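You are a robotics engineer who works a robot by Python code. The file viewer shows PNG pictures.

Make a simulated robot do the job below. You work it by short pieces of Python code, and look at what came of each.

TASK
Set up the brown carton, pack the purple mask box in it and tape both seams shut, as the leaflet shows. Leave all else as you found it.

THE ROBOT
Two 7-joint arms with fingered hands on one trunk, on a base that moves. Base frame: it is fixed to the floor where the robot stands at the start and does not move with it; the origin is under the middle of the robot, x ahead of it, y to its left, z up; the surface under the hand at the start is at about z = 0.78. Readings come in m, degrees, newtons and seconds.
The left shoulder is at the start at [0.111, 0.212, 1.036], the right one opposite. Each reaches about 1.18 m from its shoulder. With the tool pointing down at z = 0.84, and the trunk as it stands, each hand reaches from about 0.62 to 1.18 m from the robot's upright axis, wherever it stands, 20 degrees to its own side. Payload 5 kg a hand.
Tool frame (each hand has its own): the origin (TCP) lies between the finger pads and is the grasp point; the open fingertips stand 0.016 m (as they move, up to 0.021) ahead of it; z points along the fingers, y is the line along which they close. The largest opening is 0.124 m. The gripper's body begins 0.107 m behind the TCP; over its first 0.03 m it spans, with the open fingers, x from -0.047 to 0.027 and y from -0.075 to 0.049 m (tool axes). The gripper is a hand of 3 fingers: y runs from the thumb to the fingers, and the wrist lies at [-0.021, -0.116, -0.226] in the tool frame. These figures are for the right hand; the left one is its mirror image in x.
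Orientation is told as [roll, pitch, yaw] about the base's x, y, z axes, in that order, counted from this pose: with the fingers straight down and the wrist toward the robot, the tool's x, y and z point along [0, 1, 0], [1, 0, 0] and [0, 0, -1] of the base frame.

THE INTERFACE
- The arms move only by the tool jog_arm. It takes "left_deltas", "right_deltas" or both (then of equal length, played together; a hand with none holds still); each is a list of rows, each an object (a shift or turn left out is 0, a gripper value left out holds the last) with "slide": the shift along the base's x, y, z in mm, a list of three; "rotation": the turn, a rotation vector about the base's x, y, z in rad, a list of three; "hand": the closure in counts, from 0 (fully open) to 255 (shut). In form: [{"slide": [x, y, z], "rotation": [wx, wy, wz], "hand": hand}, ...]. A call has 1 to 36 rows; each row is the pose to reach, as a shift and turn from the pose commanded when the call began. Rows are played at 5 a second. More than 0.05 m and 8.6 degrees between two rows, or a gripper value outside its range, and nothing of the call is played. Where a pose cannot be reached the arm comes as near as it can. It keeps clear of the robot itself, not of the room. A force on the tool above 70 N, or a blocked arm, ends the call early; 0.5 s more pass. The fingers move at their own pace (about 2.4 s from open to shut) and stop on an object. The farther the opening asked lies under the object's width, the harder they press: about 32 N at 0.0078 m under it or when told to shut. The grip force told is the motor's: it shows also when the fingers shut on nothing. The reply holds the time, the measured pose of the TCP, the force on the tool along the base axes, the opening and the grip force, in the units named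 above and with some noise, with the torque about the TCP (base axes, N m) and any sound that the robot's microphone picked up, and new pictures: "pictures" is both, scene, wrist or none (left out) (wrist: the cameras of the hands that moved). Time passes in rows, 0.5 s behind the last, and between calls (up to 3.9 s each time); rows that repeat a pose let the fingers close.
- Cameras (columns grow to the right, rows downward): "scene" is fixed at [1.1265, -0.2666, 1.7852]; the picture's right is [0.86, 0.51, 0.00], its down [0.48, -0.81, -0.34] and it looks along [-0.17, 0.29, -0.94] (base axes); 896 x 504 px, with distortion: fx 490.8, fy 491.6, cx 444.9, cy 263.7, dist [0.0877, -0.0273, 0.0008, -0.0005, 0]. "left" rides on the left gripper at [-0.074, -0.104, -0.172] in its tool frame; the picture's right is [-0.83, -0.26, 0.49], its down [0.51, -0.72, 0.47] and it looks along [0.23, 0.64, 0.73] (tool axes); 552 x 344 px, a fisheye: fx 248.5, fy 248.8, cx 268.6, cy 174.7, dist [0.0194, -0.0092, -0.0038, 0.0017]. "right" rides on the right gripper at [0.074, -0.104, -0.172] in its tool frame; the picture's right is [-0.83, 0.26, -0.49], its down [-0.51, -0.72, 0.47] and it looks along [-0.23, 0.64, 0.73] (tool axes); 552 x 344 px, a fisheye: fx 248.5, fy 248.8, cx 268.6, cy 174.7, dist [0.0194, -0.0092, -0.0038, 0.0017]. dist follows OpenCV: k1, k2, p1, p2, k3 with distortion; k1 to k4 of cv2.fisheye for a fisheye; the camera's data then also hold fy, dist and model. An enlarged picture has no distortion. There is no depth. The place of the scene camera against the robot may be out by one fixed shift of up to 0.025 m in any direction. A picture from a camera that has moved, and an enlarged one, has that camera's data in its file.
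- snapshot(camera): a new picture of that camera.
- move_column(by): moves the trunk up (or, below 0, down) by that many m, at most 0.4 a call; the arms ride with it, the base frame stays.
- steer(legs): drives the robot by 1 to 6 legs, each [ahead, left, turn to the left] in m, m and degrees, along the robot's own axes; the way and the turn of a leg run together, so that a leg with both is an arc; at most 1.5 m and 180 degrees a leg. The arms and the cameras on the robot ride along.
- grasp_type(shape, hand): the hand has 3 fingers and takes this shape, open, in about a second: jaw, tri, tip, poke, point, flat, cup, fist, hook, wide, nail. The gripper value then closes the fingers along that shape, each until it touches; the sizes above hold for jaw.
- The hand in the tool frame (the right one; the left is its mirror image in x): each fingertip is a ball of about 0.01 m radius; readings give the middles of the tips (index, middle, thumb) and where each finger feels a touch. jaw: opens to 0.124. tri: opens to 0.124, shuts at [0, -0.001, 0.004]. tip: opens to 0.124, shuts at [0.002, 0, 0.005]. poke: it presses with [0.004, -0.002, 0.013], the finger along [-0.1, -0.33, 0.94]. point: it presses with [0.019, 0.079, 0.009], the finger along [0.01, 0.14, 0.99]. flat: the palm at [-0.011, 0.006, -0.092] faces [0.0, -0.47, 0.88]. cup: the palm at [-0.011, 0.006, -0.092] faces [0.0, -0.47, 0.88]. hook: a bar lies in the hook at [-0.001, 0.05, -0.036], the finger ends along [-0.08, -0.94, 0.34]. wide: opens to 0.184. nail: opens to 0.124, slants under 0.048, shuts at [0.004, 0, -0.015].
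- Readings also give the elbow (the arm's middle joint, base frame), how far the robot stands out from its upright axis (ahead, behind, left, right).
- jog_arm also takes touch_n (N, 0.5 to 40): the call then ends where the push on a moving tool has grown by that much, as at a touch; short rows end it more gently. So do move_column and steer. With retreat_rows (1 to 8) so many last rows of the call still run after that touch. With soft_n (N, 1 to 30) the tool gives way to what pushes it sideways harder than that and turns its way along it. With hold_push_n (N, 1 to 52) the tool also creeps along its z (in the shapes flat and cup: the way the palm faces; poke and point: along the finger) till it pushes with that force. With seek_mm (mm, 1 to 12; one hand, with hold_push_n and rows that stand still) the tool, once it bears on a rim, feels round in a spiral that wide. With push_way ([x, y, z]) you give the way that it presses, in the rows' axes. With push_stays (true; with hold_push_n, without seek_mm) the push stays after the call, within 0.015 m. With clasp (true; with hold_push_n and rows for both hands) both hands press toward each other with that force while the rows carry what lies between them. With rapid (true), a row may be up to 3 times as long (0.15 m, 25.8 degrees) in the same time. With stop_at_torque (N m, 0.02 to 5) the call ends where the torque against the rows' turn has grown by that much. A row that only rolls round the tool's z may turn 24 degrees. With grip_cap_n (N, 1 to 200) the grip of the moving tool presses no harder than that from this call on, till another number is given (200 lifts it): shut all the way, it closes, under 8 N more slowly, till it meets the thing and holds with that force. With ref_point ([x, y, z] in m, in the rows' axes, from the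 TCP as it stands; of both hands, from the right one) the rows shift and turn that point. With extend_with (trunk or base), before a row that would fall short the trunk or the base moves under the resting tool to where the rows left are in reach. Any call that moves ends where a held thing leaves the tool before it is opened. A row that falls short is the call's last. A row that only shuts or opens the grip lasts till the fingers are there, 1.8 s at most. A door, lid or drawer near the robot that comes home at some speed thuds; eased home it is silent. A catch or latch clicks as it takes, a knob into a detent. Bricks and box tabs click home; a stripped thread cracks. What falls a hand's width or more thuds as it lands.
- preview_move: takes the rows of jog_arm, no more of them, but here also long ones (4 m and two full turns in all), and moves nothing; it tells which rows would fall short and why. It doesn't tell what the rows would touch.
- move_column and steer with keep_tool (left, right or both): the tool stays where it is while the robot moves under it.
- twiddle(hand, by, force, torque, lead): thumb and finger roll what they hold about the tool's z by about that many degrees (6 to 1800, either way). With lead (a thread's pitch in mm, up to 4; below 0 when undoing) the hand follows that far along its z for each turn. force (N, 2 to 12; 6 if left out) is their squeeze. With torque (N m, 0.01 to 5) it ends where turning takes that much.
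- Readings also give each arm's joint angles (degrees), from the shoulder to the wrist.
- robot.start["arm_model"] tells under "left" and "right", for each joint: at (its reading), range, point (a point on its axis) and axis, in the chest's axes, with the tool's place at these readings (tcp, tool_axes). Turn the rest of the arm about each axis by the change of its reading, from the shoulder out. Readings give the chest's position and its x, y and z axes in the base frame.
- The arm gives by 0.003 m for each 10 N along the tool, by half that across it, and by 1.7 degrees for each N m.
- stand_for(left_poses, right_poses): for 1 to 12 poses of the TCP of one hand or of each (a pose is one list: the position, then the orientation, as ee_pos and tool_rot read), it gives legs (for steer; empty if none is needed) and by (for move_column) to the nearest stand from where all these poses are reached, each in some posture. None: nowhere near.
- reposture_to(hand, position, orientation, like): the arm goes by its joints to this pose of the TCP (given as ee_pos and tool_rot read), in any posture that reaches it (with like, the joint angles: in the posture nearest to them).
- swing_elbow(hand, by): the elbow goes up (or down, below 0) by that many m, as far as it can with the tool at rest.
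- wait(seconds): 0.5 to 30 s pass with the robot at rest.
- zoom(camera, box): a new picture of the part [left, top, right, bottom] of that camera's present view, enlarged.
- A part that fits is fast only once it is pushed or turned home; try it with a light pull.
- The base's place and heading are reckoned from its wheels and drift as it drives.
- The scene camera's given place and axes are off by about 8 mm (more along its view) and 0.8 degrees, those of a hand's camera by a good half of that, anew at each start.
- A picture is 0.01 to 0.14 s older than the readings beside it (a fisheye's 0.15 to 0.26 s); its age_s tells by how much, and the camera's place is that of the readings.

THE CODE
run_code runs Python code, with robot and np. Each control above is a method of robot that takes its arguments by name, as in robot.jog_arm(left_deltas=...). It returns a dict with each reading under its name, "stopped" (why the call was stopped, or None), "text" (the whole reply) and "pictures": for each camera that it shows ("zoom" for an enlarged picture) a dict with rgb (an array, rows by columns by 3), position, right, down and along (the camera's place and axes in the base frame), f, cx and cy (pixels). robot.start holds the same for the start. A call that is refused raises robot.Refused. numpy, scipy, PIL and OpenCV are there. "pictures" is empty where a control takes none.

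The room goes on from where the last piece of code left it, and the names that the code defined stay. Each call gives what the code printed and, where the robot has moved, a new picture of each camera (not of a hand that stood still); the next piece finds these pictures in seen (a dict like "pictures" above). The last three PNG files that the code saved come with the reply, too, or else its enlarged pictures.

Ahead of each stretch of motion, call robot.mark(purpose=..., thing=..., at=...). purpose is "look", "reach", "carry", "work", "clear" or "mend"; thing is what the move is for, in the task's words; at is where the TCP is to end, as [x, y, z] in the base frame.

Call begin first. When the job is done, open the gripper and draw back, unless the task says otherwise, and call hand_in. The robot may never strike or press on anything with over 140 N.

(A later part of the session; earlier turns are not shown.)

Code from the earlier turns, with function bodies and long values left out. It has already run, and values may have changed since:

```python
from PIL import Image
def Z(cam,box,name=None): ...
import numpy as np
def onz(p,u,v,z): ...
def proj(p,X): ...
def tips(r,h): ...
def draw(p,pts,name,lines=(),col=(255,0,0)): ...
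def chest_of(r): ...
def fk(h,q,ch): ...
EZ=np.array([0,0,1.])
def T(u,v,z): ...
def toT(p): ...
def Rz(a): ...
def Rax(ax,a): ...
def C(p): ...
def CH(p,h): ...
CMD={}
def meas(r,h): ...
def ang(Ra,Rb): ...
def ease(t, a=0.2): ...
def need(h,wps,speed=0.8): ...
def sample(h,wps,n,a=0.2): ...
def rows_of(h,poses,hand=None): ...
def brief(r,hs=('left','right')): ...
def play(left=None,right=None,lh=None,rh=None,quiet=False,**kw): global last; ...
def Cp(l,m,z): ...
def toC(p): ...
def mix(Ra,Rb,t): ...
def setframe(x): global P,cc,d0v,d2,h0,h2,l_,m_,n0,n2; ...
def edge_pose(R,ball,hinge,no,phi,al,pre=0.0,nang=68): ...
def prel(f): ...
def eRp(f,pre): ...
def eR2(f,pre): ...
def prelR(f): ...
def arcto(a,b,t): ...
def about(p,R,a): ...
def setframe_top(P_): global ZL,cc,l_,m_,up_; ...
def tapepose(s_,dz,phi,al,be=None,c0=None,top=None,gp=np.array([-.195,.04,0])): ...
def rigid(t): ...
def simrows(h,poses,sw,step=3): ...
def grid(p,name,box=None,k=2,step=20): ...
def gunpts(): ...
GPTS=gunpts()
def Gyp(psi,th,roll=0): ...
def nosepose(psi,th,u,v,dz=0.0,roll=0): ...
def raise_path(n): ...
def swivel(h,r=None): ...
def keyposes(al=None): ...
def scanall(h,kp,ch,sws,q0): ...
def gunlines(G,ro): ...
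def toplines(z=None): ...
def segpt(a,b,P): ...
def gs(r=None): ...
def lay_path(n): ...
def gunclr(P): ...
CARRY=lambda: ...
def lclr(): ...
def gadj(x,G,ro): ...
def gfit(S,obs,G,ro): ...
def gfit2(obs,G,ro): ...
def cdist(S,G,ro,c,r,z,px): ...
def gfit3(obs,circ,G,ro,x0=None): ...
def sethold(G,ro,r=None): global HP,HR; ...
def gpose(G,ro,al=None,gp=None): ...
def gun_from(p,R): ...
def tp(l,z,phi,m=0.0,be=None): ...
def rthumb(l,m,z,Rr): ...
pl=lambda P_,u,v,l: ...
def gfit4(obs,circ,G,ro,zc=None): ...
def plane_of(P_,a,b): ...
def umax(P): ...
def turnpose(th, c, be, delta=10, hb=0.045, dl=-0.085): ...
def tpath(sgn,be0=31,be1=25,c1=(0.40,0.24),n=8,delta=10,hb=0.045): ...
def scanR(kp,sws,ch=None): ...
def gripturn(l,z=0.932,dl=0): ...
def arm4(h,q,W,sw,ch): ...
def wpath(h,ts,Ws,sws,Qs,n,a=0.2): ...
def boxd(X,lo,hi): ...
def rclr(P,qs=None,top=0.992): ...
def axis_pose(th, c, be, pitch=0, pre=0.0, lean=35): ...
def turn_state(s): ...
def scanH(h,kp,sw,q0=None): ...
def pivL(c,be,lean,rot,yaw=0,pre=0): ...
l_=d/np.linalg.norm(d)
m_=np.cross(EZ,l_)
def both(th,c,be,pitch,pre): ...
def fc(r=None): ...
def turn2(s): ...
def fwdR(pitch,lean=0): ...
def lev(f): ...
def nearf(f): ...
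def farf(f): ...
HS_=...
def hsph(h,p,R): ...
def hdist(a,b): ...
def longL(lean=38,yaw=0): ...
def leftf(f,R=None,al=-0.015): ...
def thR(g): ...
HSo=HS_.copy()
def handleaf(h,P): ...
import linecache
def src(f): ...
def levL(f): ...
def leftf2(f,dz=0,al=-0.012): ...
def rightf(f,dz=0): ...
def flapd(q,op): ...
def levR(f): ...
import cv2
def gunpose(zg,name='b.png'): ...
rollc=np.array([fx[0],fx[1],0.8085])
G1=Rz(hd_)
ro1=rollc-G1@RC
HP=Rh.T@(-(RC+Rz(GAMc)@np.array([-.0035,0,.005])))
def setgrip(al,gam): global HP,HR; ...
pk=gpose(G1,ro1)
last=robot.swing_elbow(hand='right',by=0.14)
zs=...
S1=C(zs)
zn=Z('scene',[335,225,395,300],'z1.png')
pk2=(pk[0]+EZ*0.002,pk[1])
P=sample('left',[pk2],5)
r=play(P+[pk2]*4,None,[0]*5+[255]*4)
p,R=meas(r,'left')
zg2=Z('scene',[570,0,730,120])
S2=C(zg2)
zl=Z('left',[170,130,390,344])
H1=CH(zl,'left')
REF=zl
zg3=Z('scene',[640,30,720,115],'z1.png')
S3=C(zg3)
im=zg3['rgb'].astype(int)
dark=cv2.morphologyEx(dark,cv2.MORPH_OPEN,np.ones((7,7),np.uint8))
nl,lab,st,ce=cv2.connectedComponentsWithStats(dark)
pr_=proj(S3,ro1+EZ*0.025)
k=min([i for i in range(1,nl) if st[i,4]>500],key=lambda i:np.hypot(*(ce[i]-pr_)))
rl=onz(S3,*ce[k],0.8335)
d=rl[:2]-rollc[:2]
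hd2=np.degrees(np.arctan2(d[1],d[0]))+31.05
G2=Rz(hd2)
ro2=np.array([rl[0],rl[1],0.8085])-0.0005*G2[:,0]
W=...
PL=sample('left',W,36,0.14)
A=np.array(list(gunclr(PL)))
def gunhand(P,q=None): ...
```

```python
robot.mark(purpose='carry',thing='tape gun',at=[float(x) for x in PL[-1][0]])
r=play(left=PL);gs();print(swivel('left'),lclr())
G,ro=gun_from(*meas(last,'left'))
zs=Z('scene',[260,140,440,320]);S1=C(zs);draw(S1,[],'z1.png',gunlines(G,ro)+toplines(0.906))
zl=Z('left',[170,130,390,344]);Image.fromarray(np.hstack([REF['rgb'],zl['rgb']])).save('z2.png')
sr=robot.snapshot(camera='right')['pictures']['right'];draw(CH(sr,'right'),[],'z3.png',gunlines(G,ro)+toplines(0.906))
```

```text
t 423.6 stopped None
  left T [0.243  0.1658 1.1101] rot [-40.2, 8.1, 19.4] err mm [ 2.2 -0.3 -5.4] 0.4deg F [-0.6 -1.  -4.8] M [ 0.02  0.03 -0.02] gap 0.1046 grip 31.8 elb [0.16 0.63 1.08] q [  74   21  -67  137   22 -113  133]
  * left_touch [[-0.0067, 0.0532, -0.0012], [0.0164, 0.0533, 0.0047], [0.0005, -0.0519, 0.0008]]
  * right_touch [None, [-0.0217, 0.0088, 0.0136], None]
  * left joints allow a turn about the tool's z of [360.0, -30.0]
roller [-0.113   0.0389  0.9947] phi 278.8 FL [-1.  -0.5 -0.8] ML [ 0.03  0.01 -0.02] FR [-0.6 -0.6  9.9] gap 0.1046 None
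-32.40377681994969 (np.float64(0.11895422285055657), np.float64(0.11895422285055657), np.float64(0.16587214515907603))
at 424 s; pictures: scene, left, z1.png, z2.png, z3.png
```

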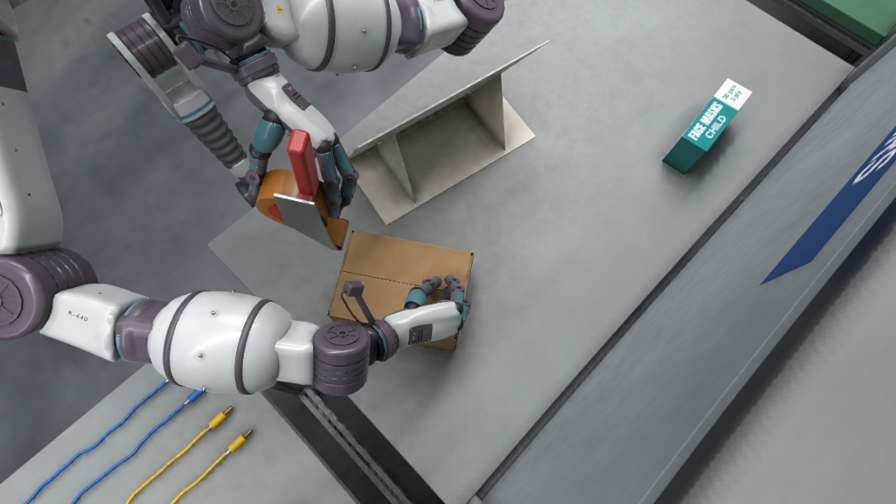

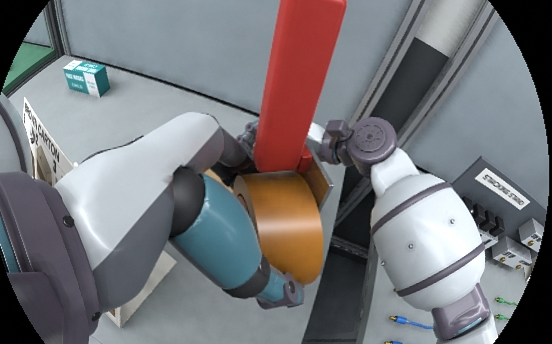

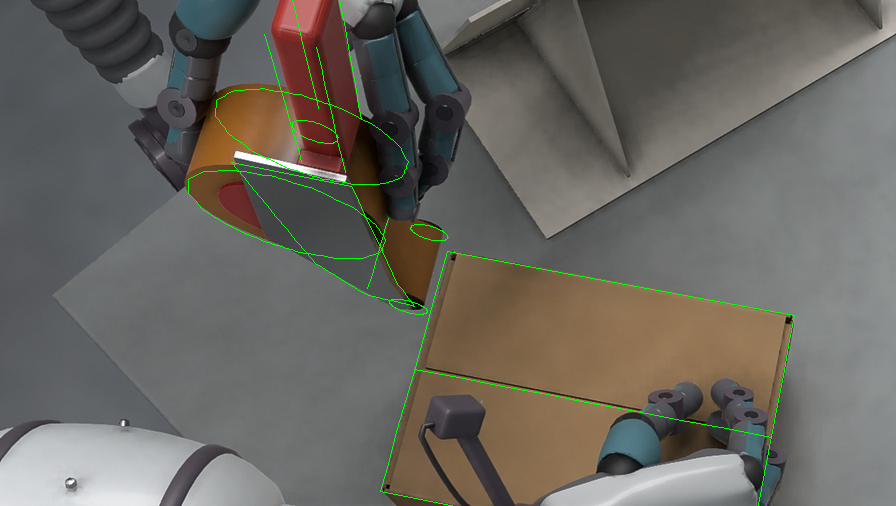

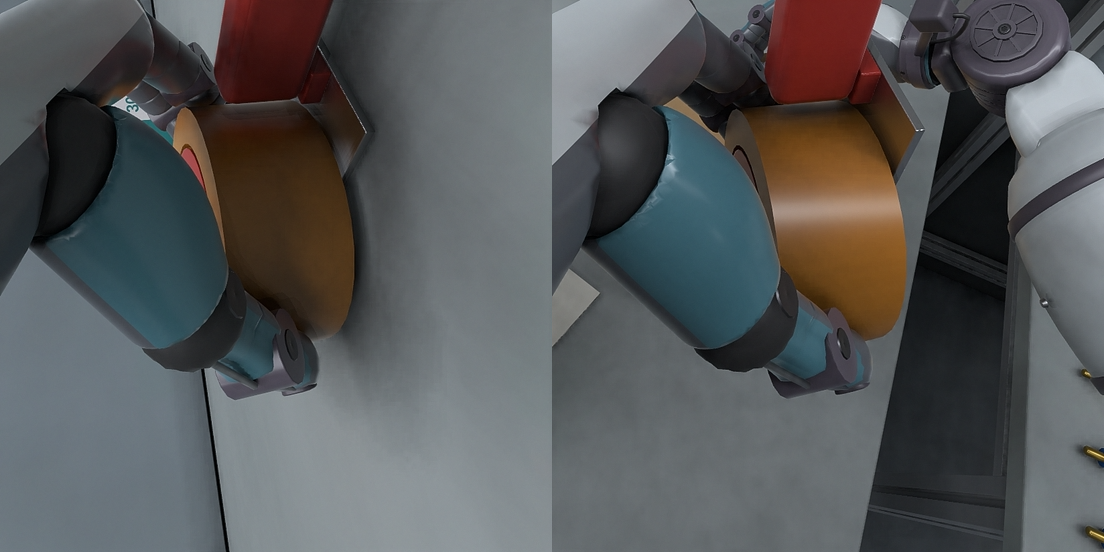

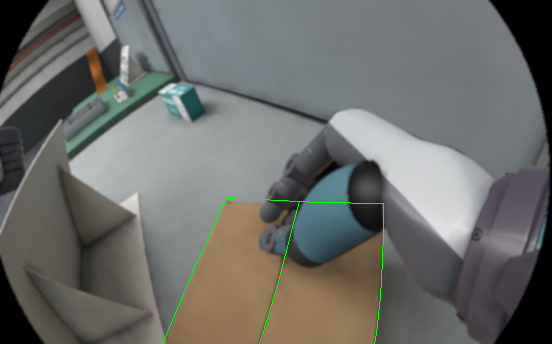

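```python
ZA=0.9062;MS=0.001
robot.mark(purpose='reach',thing='top seam, near end wall (tape gun)',at=[float(x) for x in tp(-.135,ZA-.056,279)[0]])
last=robot.swing_elbow(hand='left',by=0.28);brief(last,['left']);print(swivel('left'),lclr())
W=[tp(-0.146,0.955,279,m=0.014),tp(-0.151,0.90,279,m=MS),tp(-0.146,ZA-0.053,279,m=MS)]
P=sample('left',W,need('left',W)+1);print(len(P),gunhand(P),np.array(list(gunclr(P)))[:,4]);simrows('left',P,0,step=2)
pv=robot.preview_move(left_deltas=rows_of('left',P))['text'];print(pv)
def rarm(P):
    q=np.array(last['right_joint angles']);_,_,pts,_=fk('right',q,chest_of(last));o=[]
    for p,R in P:
        G,ro=gun_from(p,R);X=np.vstack([ro+GPTS@G.T,p+(HSo[:,:3]*[-1,1.25,1])@R.T]);o.append(segpt(pts[3],pts[5],X))
    return np.round(o,3)
print(rarm(P))
```

```text
t 425.9 stopped None
  left T [0.2431 0.1661 1.1099] rot [-40.3, 8.1, 19.4] err mm [ 2.4  0.  -5.6] 0.4deg F [-0.5  0.6 -4.7] M [ 0.    0.03 -0.01] gap 0.1051 grip 32.4 elb [0.21 0.67 1.35] q [ 112   25 -100  137   41  -92  166]
  * left_touch [[-0.0064, 0.0528, -0.0007], [0.016, 0.0539, 0.0058], [0.0012, -0.0526, 0.0011]]
  * right_touch [None, [-0.0216, 0.0092, 0.0145], None]
7.041727936193181 (np.float64(0.2706898758521048), np.float64(0.3121055713351576), np.float64(0.16605908388911794))
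8 [0.093 0.098 0.103 0.102 0.101 0.106 0.105 0.1  ] [0.073 0.058 0.042 0.024 0.016 0.015 0.012 0.011]
0 [105  25 -94 137  39 -97 161] tcp [0.24 0.16 1.11] wrist [0.07 0.24 1.28] elb [0.21 0.66 1.3 ] clr 0.26 0.17
2 [103  20 -97 135  35 -98 164] tcp [0.23 0.13 1.07] wrist [0.06 0.21 1.25] elb [0.22 0.63 1.28] clr 0.23 0.18
4 [ 100   18 -102  131   30  -96  165] tcp [0.23 0.11 1.02] wrist [0.07 0.2  1.2 ] elb [0.22 0.61 1.25] clr 0.19 0.18
6 [  97   18 -106  129   24  -93  166] tcp [0.24 0.12 0.98] wrist [0.07 0.2  1.15] elb [0.22 0.61 1.22] clr 0.15 0.17
7 [  96   18 -106  128   24  -93  166] tcp [0.24 0.12 0.97] wrist [0.07 0.2  1.14] elb [0.22 0.61 1.22] clr 0.15 0.16
every row is in reach
left fingertips at the last pose, as now bent (base frame): [[0.807, -0.126, 0.956], [0.798, -0.11, 0.943], [0.692, -0.158, 0.97]]
[0.181 0.17  0.16  0.152 0.144 0.143 0.146 0.149]
at 426 s; pictures: scene
```

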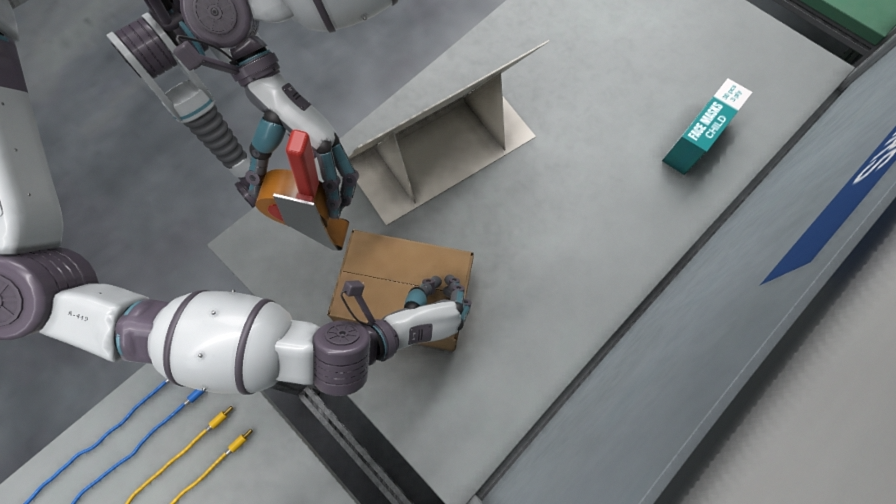

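```python
W[-1]=tp(-0.146,ZA-0.052,279,m=MS);P=sample('left',W,9)
r=play(left=P+[P[-1]]);gs();print(swivel('left'),lclr())
G,ro=gun_from(*meas(last,'left'))
zs=Z('scene',[260,190,400,330]);S1=C(zs);draw(S1,[],'z1.png',gunlines(G,ro)+toplines(0.906))
```

```text
t 428.3 stopped None
  left T [0.2372 0.1162 0.9662] rot [-40.2, 8.1, 19.4] err mm [ 1.  -0.3 -3.5] 0.4deg F [ 0.1  0.3 -3.5] M [-0.    0.05  0.01] gap 0.1051 grip 31.9 elb [0.19 0.63 1.15] q [ 86  20 -98 128  18 -97 157]
  * left_touch [[-0.0064, 0.0537, -0.0008], [0.0159, 0.0527, 0.0055], [0.0011, -0.0524, 0.0004]]
  * right_touch [None, [-0.0216, 0.0094, 0.0135], None]
  * left joints allow a turn about the tool's z of [220.0, -40.0]
roller [-0.1449  0.0007  0.8508] phi 278.8 FL [0.3 0.2 0.5] ML [0.03 0.04 0.01] FR [-0.3  0.1  9.3] gap 0.1051 None
-11.02510976826855 (np.float64(0.12813126656624152), np.float64(0.12813126656624152), np.float64(0.16395613200785597))
at 428 s; pictures: scene, left, z1.png
```

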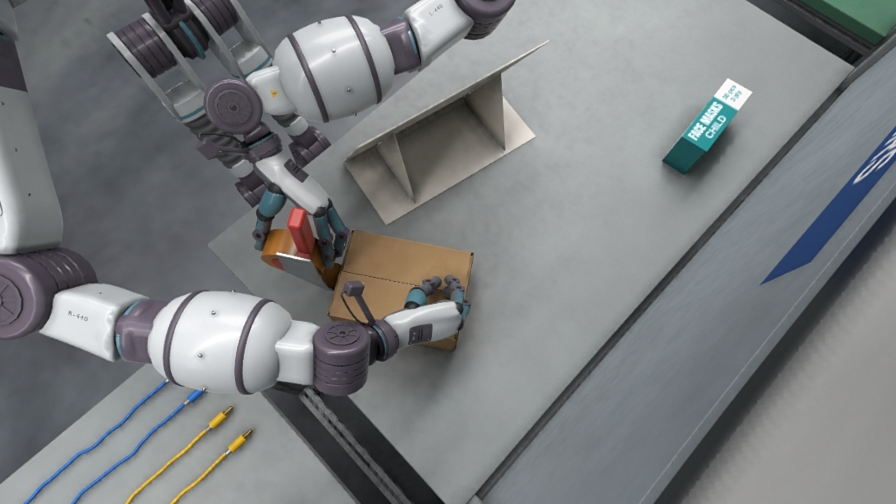

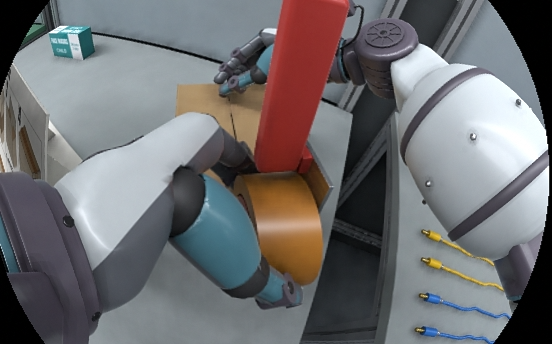

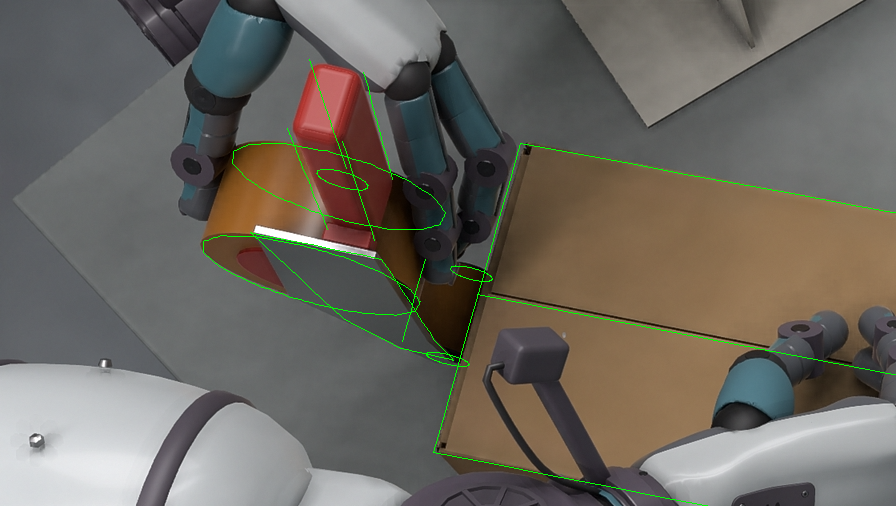

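```python
Sn=C(zn);print('near edge',[np.round(toC(onz(Sn,*px,0.902)),4) for px in((280,310),(353,55),(223,500))],'flap ends',[np.round(toC(onz(Sn,*px,0.906)),4) for px in((299,308),(293,315))])
robot.mark(purpose='work',thing='tape on top seam, near end wall',at=[float(x) for x in tp(-.135,ZA-.01,279)[0]])
z0=ZA-0.052
r=play(left=[tp(l,z0,279,m=MS) for l in(-.143,-.1395,-.137,-.136,-.136,-.136)]);gs();print(r.get('heard'))
```

```text
near edge [array([-0.1225,  0.0017,  0.902 ]), array([-0.1221,  0.0818,  0.902 ]), array([-0.1235, -0.0555,  0.902 ])] flap ends [array([-0.1163,  0.0022,  0.906 ]), array([-0.1174, -0.0002,  0.906 ])]
t 429.6 stopped None
  left T [0.2464 0.1215 0.9654] rot [-40.2, 8.1, 19.4] err mm [ 1.8 -0.4 -4.3] 0.4deg F [-1.   0.7 -3.8] M [0.03 0.03 0.03] gap 0.106 grip 31.6 elb [0.19 0.63 1.15] q [ 86  21 -97 128  18 -95 156]
  * left_mean force [0.17, -0.29, -4.09]
  * left_touch [[-0.008, 0.0529, 0.0001], [0.0156, 0.053, 0.0052], [0.0007, -0.0519, 0.0012]]
  * right_mean force [-0.5, -0.33, 9.46]
  * right_touch [None, [-0.0218, 0.0095, 0.0136], None]
  * left joints allow a turn about the tool's z of [130.0, -40.0]
roller [-0.1344  0.0001  0.85  ] phi 278.8 FL [ 0.1 -0.3 -0.1] ML [0.04 0.01 0.03] FR [-0.6 -0.1  9.5] gap 0.106 None
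None
at 430 s; pictures: scene, left
```

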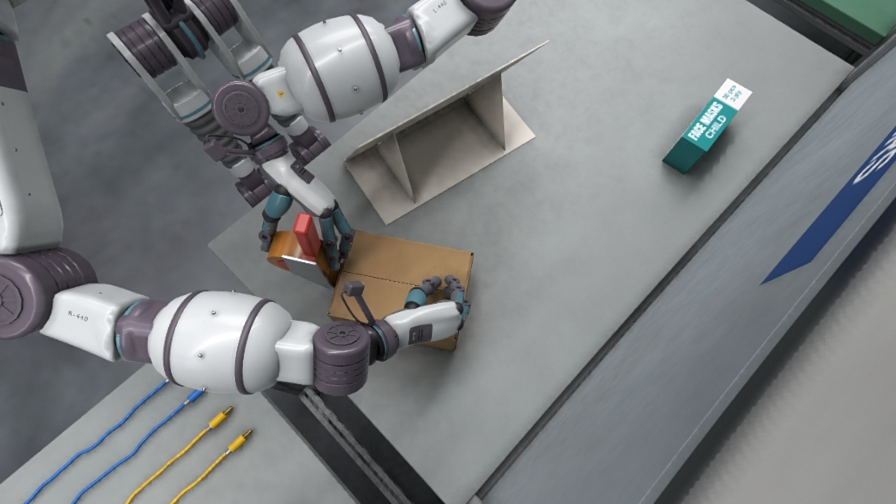

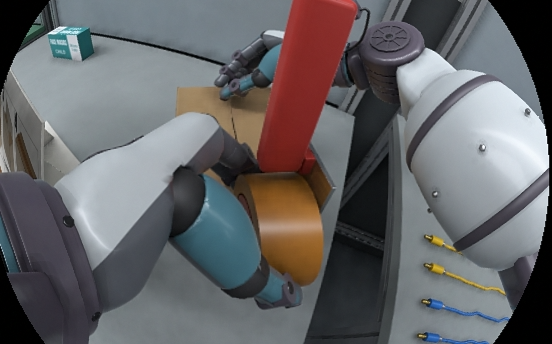

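```python
p0,R0=CMD['left']
r=play(left=[(p0,R0)]*5,hold_push_n=3.2,push_way=[float(x) for x in l_]);gs();print(r.get('heard'));print(r['text'][-420:])
fl=np.array([l_,m_,EZ])@np.array(r['left_mean force'] if 'left_mean force' in r else r['left_ft_force'])
fn=np.array([l_,m_,EZ])@np.array(r['left_ft_force'])
if min(fl[0],fn[0])<-2.0:
    p0,R0=CMD['left'];ro_m=toC(gun_from(*meas(last,'left'))[1]);dz=(ZA-0.011)-ro_m[2]
    r=play(left=[(p0+EZ*dz*s,R0) for s in ease(np.arange(1,10)/9,0.2)]+[(p0+EZ*dz,R0)],hold_push_n=3.2,push_way=[float(x) for x in l_]);gs();print(r.get('heard'));print(r['text'][-420:])
G,ro=gun_from(*meas(last,'left'))
zs=Z('scene',[280,200,400,320]);S1=C(zs);draw(S1,[],'z1.png',gunlines(G,ro)+toplines(0.906));print(swivel('left'),lclr())
```

```text
t 431.0 stopped None
  left T [0.2503 0.1249 0.9647] rot [-40.2, 8.2, 19.4] err mm [0. 0. 0.] 0.3deg F [ 0.1 -0.4 -3.6] M [-0.03  0.02  0.  ] gap 0.1063 grip 32.2 elb [0.19 0.64 1.15] q [ 86  22 -97 128  18 -95 156]
  * left_mean force [-0.31, -0.42, -4.08]
  * left_touch [[-0.0069, 0.0491, -0.01], [0.015, 0.0521, 0.0057], [0.0005, -0.0526, 0.0016]]
  * right_mean force [-0.67, -0.01, 9.37]
  * right_touch [None, [-0.0224, 0.0088, 0.0144], None]
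  * left joints allow a turn about the tool's z of [130.0, -40.0]
roller [-0.1295  0.0008  0.8492] phi 278.9 FL [-0.4 -0.3 -0.1] ML [-0.01  0.03  0.  ] FR [-0.6  0.2  9.4] gap 0.1063 None
None
nt angles: [71.7, 36.4, -62.6, 79.9, 107.9, -49.7, 0.6]
right_elbow: [0.5311, -0.3906, 1.0957]
left joints allow a turn about the tool's z of: [130.0, -40.0]
trunk travel left (down, up): [-0.509, 0.054]
robot x, y, heading: [0.2859, 0.1613, -14.8]
stands out: [0.844, 0.26, 0.43, 0.565]
chest position: [0.3081, 0.1536, 1.329]
chest axes: [[0.9181, -0.246, -0.3109], [0.2589, 0.9659, 0.0001], [0.3002, -0.0806, 0.9505]]
-10.771171429511494 (np.float64(0.1317929108524069), np.float64(0.13261162639044807), np.float64(0.152256389000389))
at 431 s; pictures: scene, left, z1.png
```

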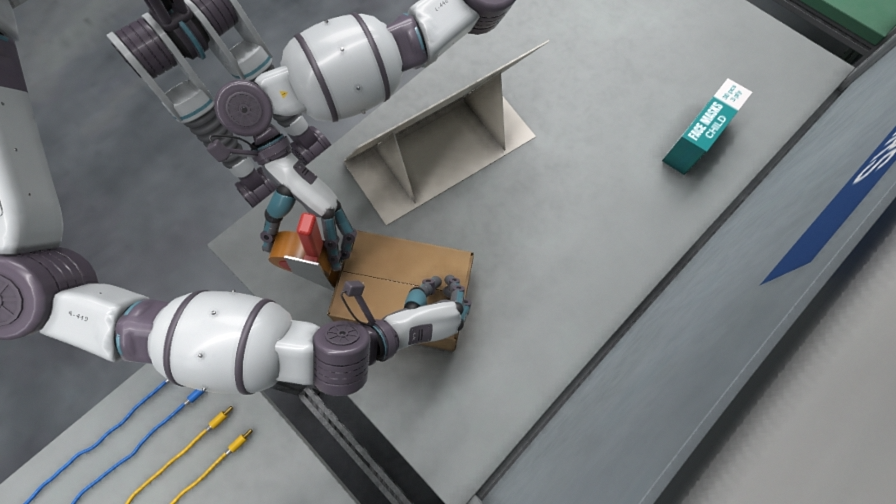

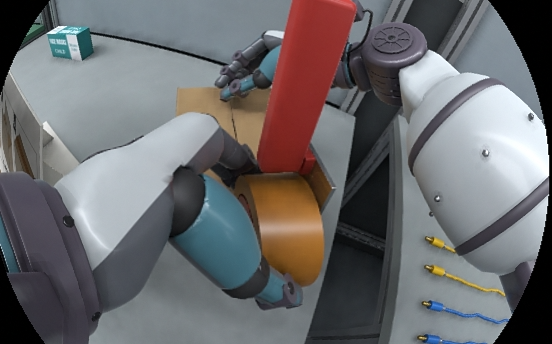

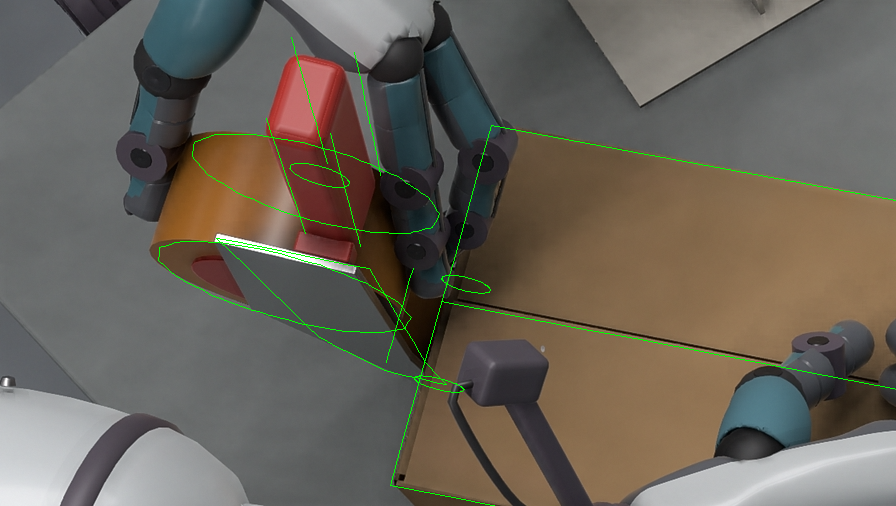

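```python
zl=Z('left',[170,130,390,344]);Image.fromarray(np.hstack([REF['rgb'],zl['rgb']])).save('z2.png')
zs=Z('scene',[280,200,400,320]);S1=C(zs);draw(S1,[],'z1.png',gunlines(G,ro)+toplines(0.906))
zz=Z('scene',[290,245,360,305],'z3.png');print(last['left_fingertips'])
```

```text
[[-0.0074, 0.0609, 0.0067], [0.0156, 0.0588, 0.0053], [-0.0002, -0.0601, 0.0035]]
at 431 s; pictures: z2.png, z1.png, z3.png
```

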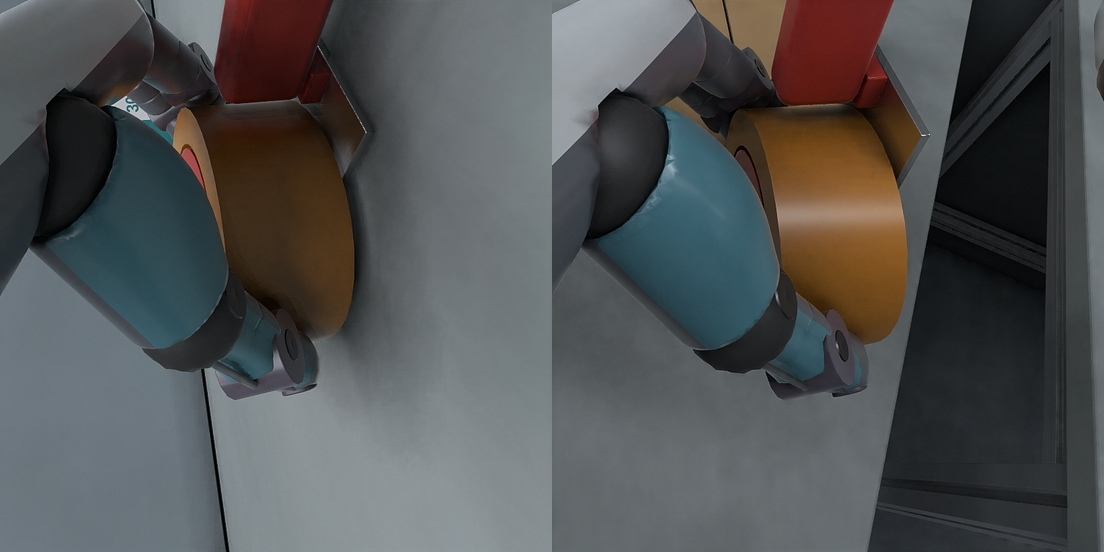

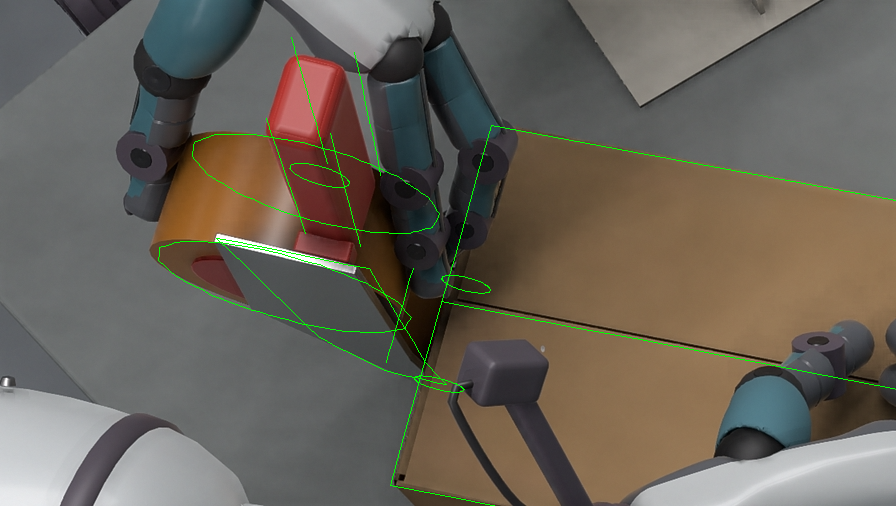

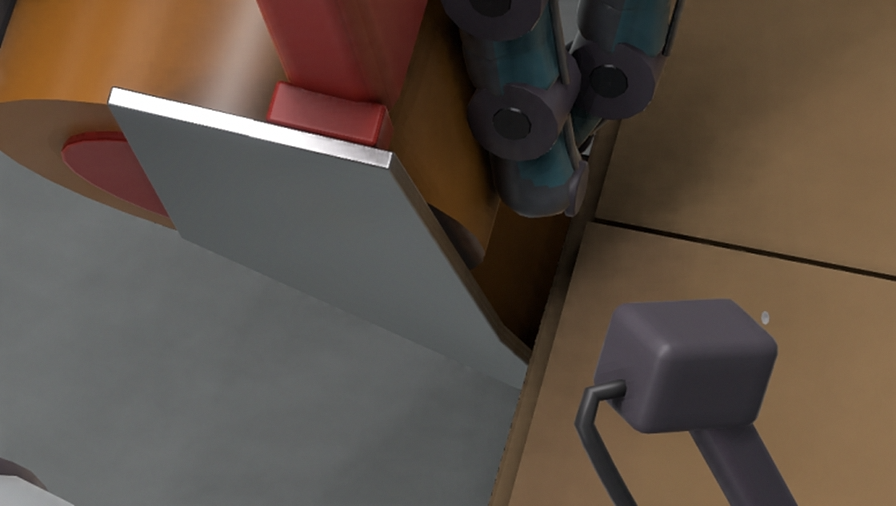

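```python
p0,R0=CMD['left']
r=play(left=[(p0,R0)]*6,hold_push_n=3.2,push_way=[float(x) for x in l_]);gs();print(r.get('heard'))
G,ro=gun_from(*meas(last,'left'))
zl=Z('left',[170,130,390,344]);Image.fromarray(np.hstack([REF['rgb'],zl['rgb']])).save('z2.png')
zs=Z('scene',[280,200,400,320]);S1=C(zs);draw(S1,[],'z1.png',gunlines(G,ro)+toplines(0.906));print(last['left_fingertips'])
```

```text
t 432.4 stopped None
  left T [0.2516 0.1258 0.9654] rot [-40.3, 8.5, 19.4] err mm [0. 0. 0.] 0.4deg F [-2.  -1.  -4.6] M [-0.13  0.22 -0.05] gap 0.106 grip 31.4 elb [0.19 0.64 1.15] q [ 86  22 -97 127  19 -94 156]
  * left_mean force [-1.14, -0.44, -4.09]
  * left_touch [[-0.0064, 0.0483, -0.0087], [0.0165, 0.0517, 0.0054], [-0.0006, -0.0539, 0.0012]]
  * right_mean force [-0.28, 0.2, 9.43]
  * right_touch [None, [-0.0217, 0.0093, 0.0138], None]
  * left joints allow a turn about the tool's z of [130.0, -40.0]
roller [-0.1285  0.0006  0.8497] phi 279.2 FL [-1.2 -0.  -0.1] ML [ 0.01  0.25 -0.05] FR [-0.2  0.3  9.4] gap 0.106 None
None
[[-0.0081, 0.0605, 0.0064], [0.0165, 0.0586, 0.0061], [-0.0006, -0.0606, 0.0042]]
at 432 s; pictures: scene, z2.png, z1.png
```

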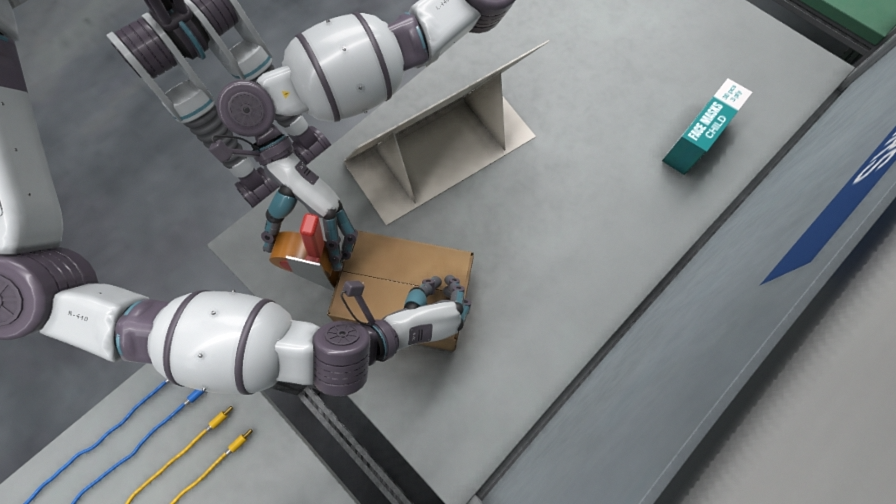

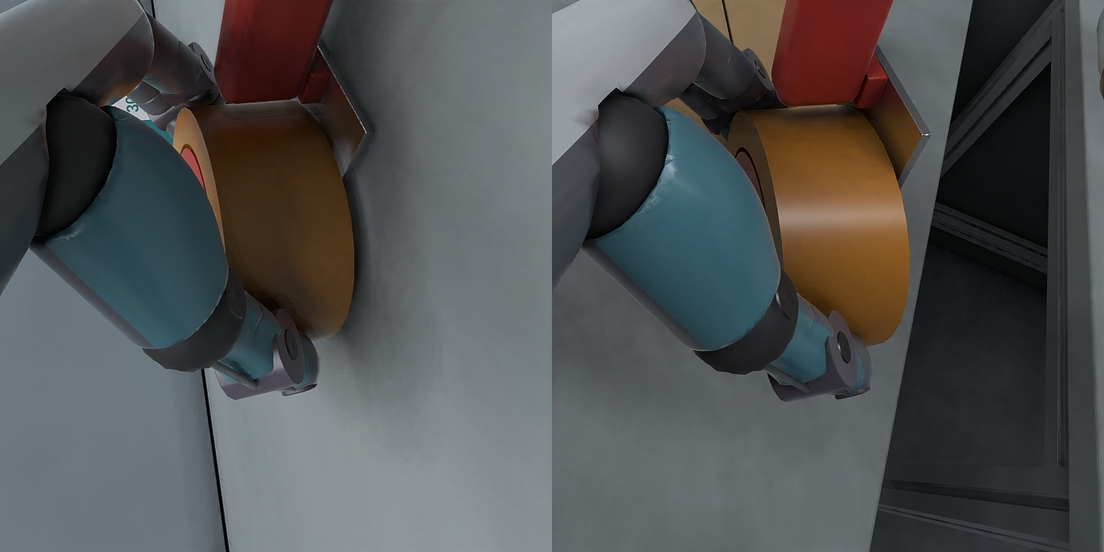

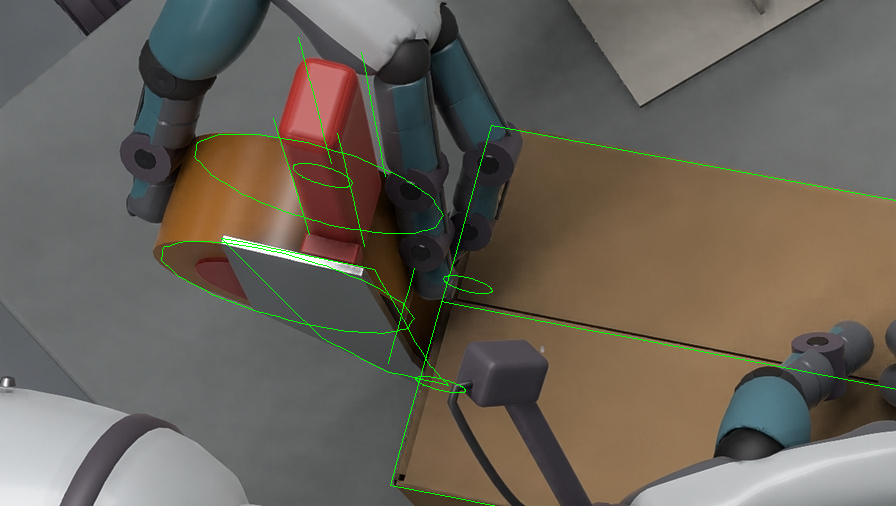

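```python
p0,R0=CMD['left'];ro_m=toC(gun_from(*meas(last,'left'))[1]);dz=(ZA-0.009)-ro_m[2]
r=play(left=[(p0,R0)]*3+[(p0+EZ*dz*s,R0) for s in ease(np.arange(1,11)/10,0.2)]+[(p0+EZ*dz,R0)]*2,hold_push_n=3.4,push_way=[float(x) for x in l_]);gs();print(r.get('heard'))
G,ro=gun_from(*meas(last,'left'))
zl=Z('left',[170,130,390,344]);Image.fromarray(np.hstack([REF['rgb'],zl['rgb']])).save('z2.png')
zs=Z('scene',[275,195,395,315]);S1=C(zs);draw(S1,[],'z1.png',gunlines(G,ro)+toplines(0.906));print(last['left_fingertips'],swivel('left'),lclr())
zz=Z('scene',[285,235,360,300],'z3.png')
```

```text
t 435.7 stopped None
  left T [0.2548 0.1282 1.0113] rot [-40.3, 8.6, 19.5] err mm [0. 0. 0.] 0.6deg F [-3.1 -0.2 -4.3] M [-0.16  0.34 -0.01] gap 0.1053 grip 31.1 elb [0.19 0.64 1.16] q [ 88  22 -92 130  23 -97 153]
  * left_mean force [-2.89, -0.74, -4.14]
  * left_touch [[-0.0065, 0.0463, -0.009], [0.0144, 0.0492, 0.0062], [-0.0002, -0.0559, -0.0013]]
  * right_mean force [-0.13, 0.66, 9.65]
  * right_touch [None, [-0.0215, 0.0092, 0.0139], None]
  * left joints allow a turn about the tool's z of [360.0, -40.0]
roller [-0.1247  0.0009  0.8955] phi 279.3 FL [-3.   0.2 -0.1] ML [ 0.05  0.37 -0.01] FR [0.1 0.7 9.6] gap 0.1053 None
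None
[[-0.0078, 0.0588, 0.0063], [0.0147, 0.0557, 0.0059], [0.0006, -0.0637, 0.0025]] -11.927195573343454 (np.float64(0.14409746576538737), np.float64(0.14409746576538737), np.float64(0.15923055588435273))
at 436 s; pictures: scene, left, z2.png, z1.png, z3.png
```

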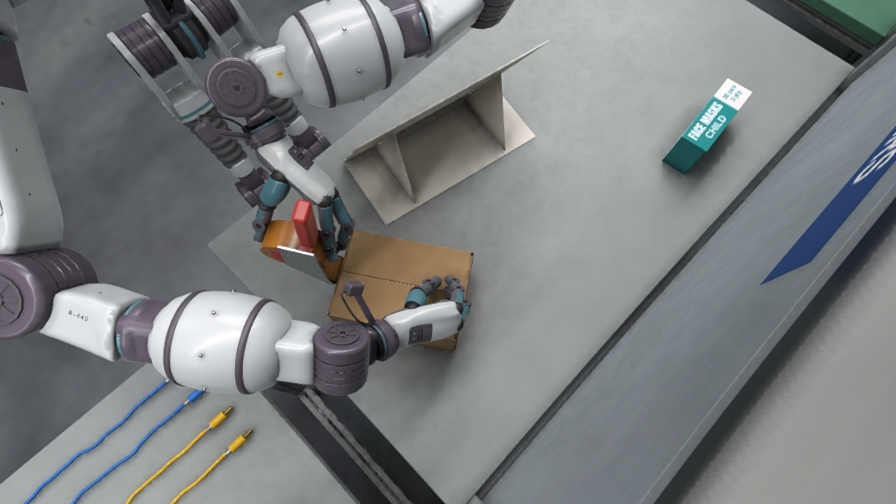

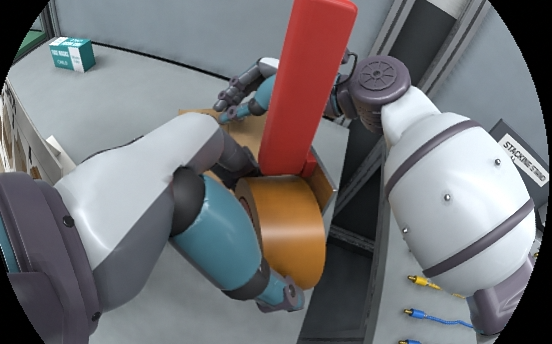

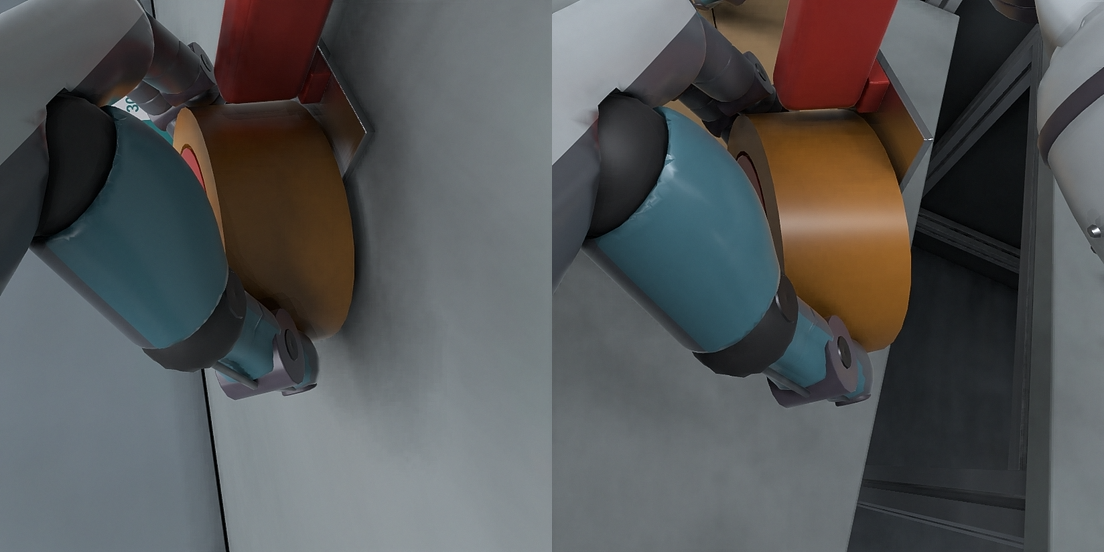

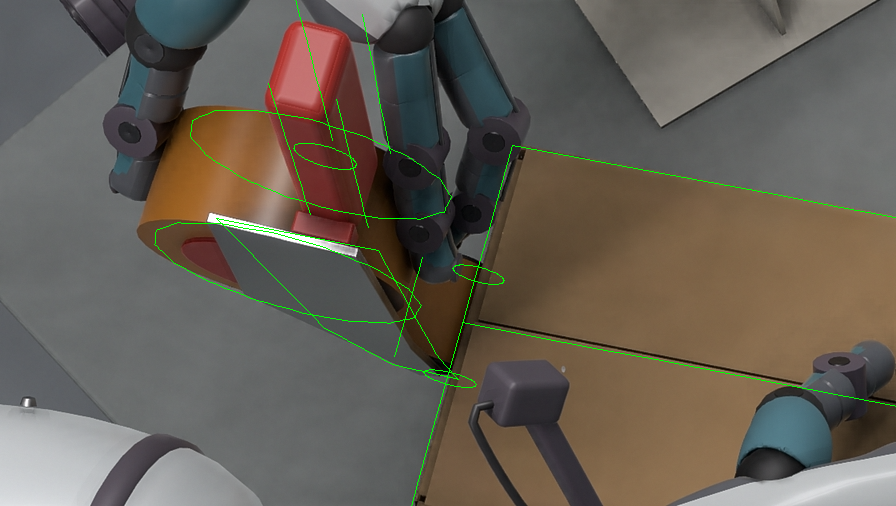

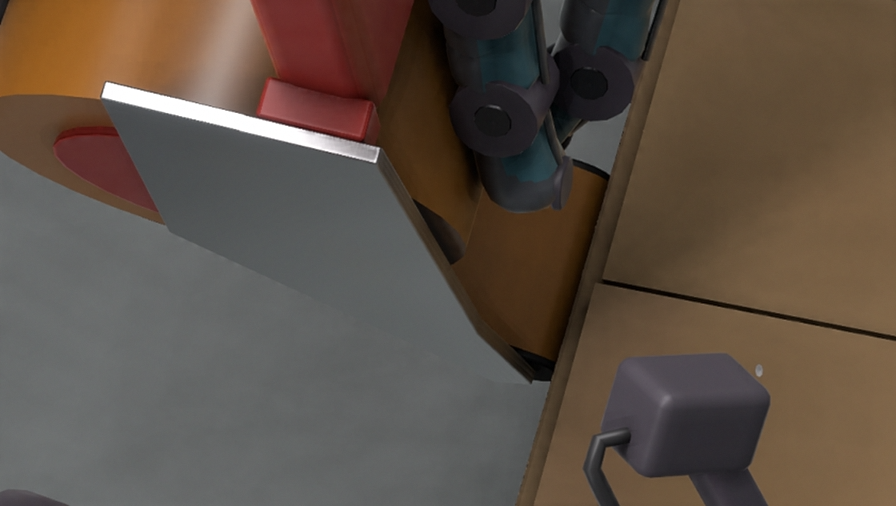

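```python
print(last['text'])
sl=robot.snapshot(camera='left')['pictures']['left'];H1=CH(sl,'left')
wl_=[(Cp(-.123,-.024,.846),Cp(-.123,.024,.846)),(Cp(-.123,-.024,.846),Cp(-.123,-.024,.906)),(Cp(-.123,.024,.846),Cp(-.123,.024,.906))]
draw(H1,[],'z1.png',wl_+toplines(.906));print(toC(H1['position']))
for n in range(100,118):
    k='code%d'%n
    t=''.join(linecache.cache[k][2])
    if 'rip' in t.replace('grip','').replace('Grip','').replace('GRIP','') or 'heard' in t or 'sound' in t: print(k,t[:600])
```

```text
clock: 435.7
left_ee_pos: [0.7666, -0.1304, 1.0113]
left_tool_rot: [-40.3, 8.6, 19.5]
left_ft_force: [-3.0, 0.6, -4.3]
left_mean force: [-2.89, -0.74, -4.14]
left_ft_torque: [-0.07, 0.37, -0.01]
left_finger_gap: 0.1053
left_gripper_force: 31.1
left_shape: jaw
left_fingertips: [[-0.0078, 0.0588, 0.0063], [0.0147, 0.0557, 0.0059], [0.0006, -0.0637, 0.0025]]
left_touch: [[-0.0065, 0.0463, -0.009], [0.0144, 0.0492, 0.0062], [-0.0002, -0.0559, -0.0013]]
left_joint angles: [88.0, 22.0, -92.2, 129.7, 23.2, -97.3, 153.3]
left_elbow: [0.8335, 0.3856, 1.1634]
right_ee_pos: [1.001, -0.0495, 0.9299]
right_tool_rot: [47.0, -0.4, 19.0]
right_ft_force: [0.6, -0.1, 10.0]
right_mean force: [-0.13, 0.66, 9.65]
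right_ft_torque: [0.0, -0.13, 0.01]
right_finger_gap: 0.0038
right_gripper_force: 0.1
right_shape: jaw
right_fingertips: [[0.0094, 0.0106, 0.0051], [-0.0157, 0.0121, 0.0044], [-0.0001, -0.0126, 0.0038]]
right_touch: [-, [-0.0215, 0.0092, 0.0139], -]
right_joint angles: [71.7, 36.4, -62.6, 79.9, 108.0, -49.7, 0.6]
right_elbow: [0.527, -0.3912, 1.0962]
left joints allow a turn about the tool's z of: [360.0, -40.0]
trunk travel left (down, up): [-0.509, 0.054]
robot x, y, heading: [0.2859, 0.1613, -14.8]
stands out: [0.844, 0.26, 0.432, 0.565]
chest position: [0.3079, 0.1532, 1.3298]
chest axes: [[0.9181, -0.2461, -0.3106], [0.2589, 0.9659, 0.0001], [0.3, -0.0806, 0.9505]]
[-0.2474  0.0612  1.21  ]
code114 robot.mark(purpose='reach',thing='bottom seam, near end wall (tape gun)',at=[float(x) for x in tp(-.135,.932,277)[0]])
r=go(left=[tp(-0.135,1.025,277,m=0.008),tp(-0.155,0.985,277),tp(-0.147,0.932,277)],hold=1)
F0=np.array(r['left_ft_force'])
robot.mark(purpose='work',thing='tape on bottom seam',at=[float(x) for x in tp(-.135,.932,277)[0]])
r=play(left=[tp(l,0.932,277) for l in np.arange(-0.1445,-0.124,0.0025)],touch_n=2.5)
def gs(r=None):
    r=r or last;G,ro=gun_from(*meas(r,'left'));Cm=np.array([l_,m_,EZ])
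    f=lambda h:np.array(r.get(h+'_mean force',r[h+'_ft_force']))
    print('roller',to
at 436 s; pictures: z1.png
```

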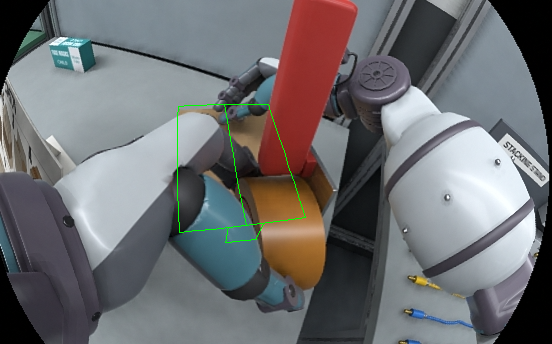

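```python
def relrows(pts_):
    # pts_: (l,z,phi[,m]) in measured-model terms; applied as a change from the measured pose
    pm,Rm=meas(last,'left');pc,Rc=CMD['left'];Gm,rom=gun_from(pm,Rm);out=[]
    ph0=np.degrees(np.arctan2(Gm[2,0],-(Gm[:,0]@l_)))%360;c0_=toC(rom);Gc,roc=gun_from(pc,Rc)
    for q in pts_:
        mm=q[3] if len(q)>3 else c0_[1]
        G_=Rax(m_,q[2]-ph0)@Gc;ro_=roc+(Cp(q[0],mm,q[1])-rom);out.append(gpose(G_,ro_))
    return out
L=relrows([(-.1247,.8985,279.3),(-.1247,.9015,279.3),(-.1258,.905,279.3),(-.128,.910,279.3),(-.129,.916,279.3),(-.1285,.921,279.3),(-.1275,.924,279.3),(-.1275,.924,279.3),(-.1275,.924,279.3)])
print(np.round(toC(gun_from(*L[-1])[1]),4))
r=play(left=L);gs();print(r.get('heard'))
G,ro=gun_from(*meas(last,'left'))
zl=Z('left',[170,130,390,344]);Image.fromarray(np.hstack([REF['rgb'],zl['rgb']])).save('z2.png')
zs=Z('scene',[270,185,390,305]);S1=C(zs);draw(S1,[],'z1.png',gunlines(G,ro)+toplines(0.906))
zz=Z('scene',[310,245,365,295],'z3.png')
```

```text
[-0.1268  0.0006  0.9243]
t 437.7 stopped None
  left T [0.2529 0.126  1.0407] rot [-40.2, 8.1, 19.3] err mm [ 0.5 -0.6  1. ] 0.3deg F [-0.   0.1 -4. ] M [0.   0.07 0.01] gap 0.1058 grip 31.9 elb [0.2  0.64 1.18] q [  89   21  -90  131   26 -100  153]
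  * left_mean force [-0.13, -0.23, -3.82]
  * left_touch [[-0.0071, 0.0464, -0.0092], [0.0145, 0.05, 0.0058], [0.0012, -0.0548, -0.0013]]
  * right_mean force [0.19, 0.54, 11.12]
  * right_touch [None, [-0.0205, 0.0077, 0.0138], None]
  * left joints allow a turn about the tool's z of [360.0, -30.0]
roller [-0.1265  0.0001  0.9253] phi 278.8 FL [-0.2 -0.2  0.2] ML [0.04 0.06 0.01] FR [ 0.4  0.4 11.1] gap 0.1058 None
None
at 438 s; pictures: scene, left, z2.png, z1.png, z3.png
```

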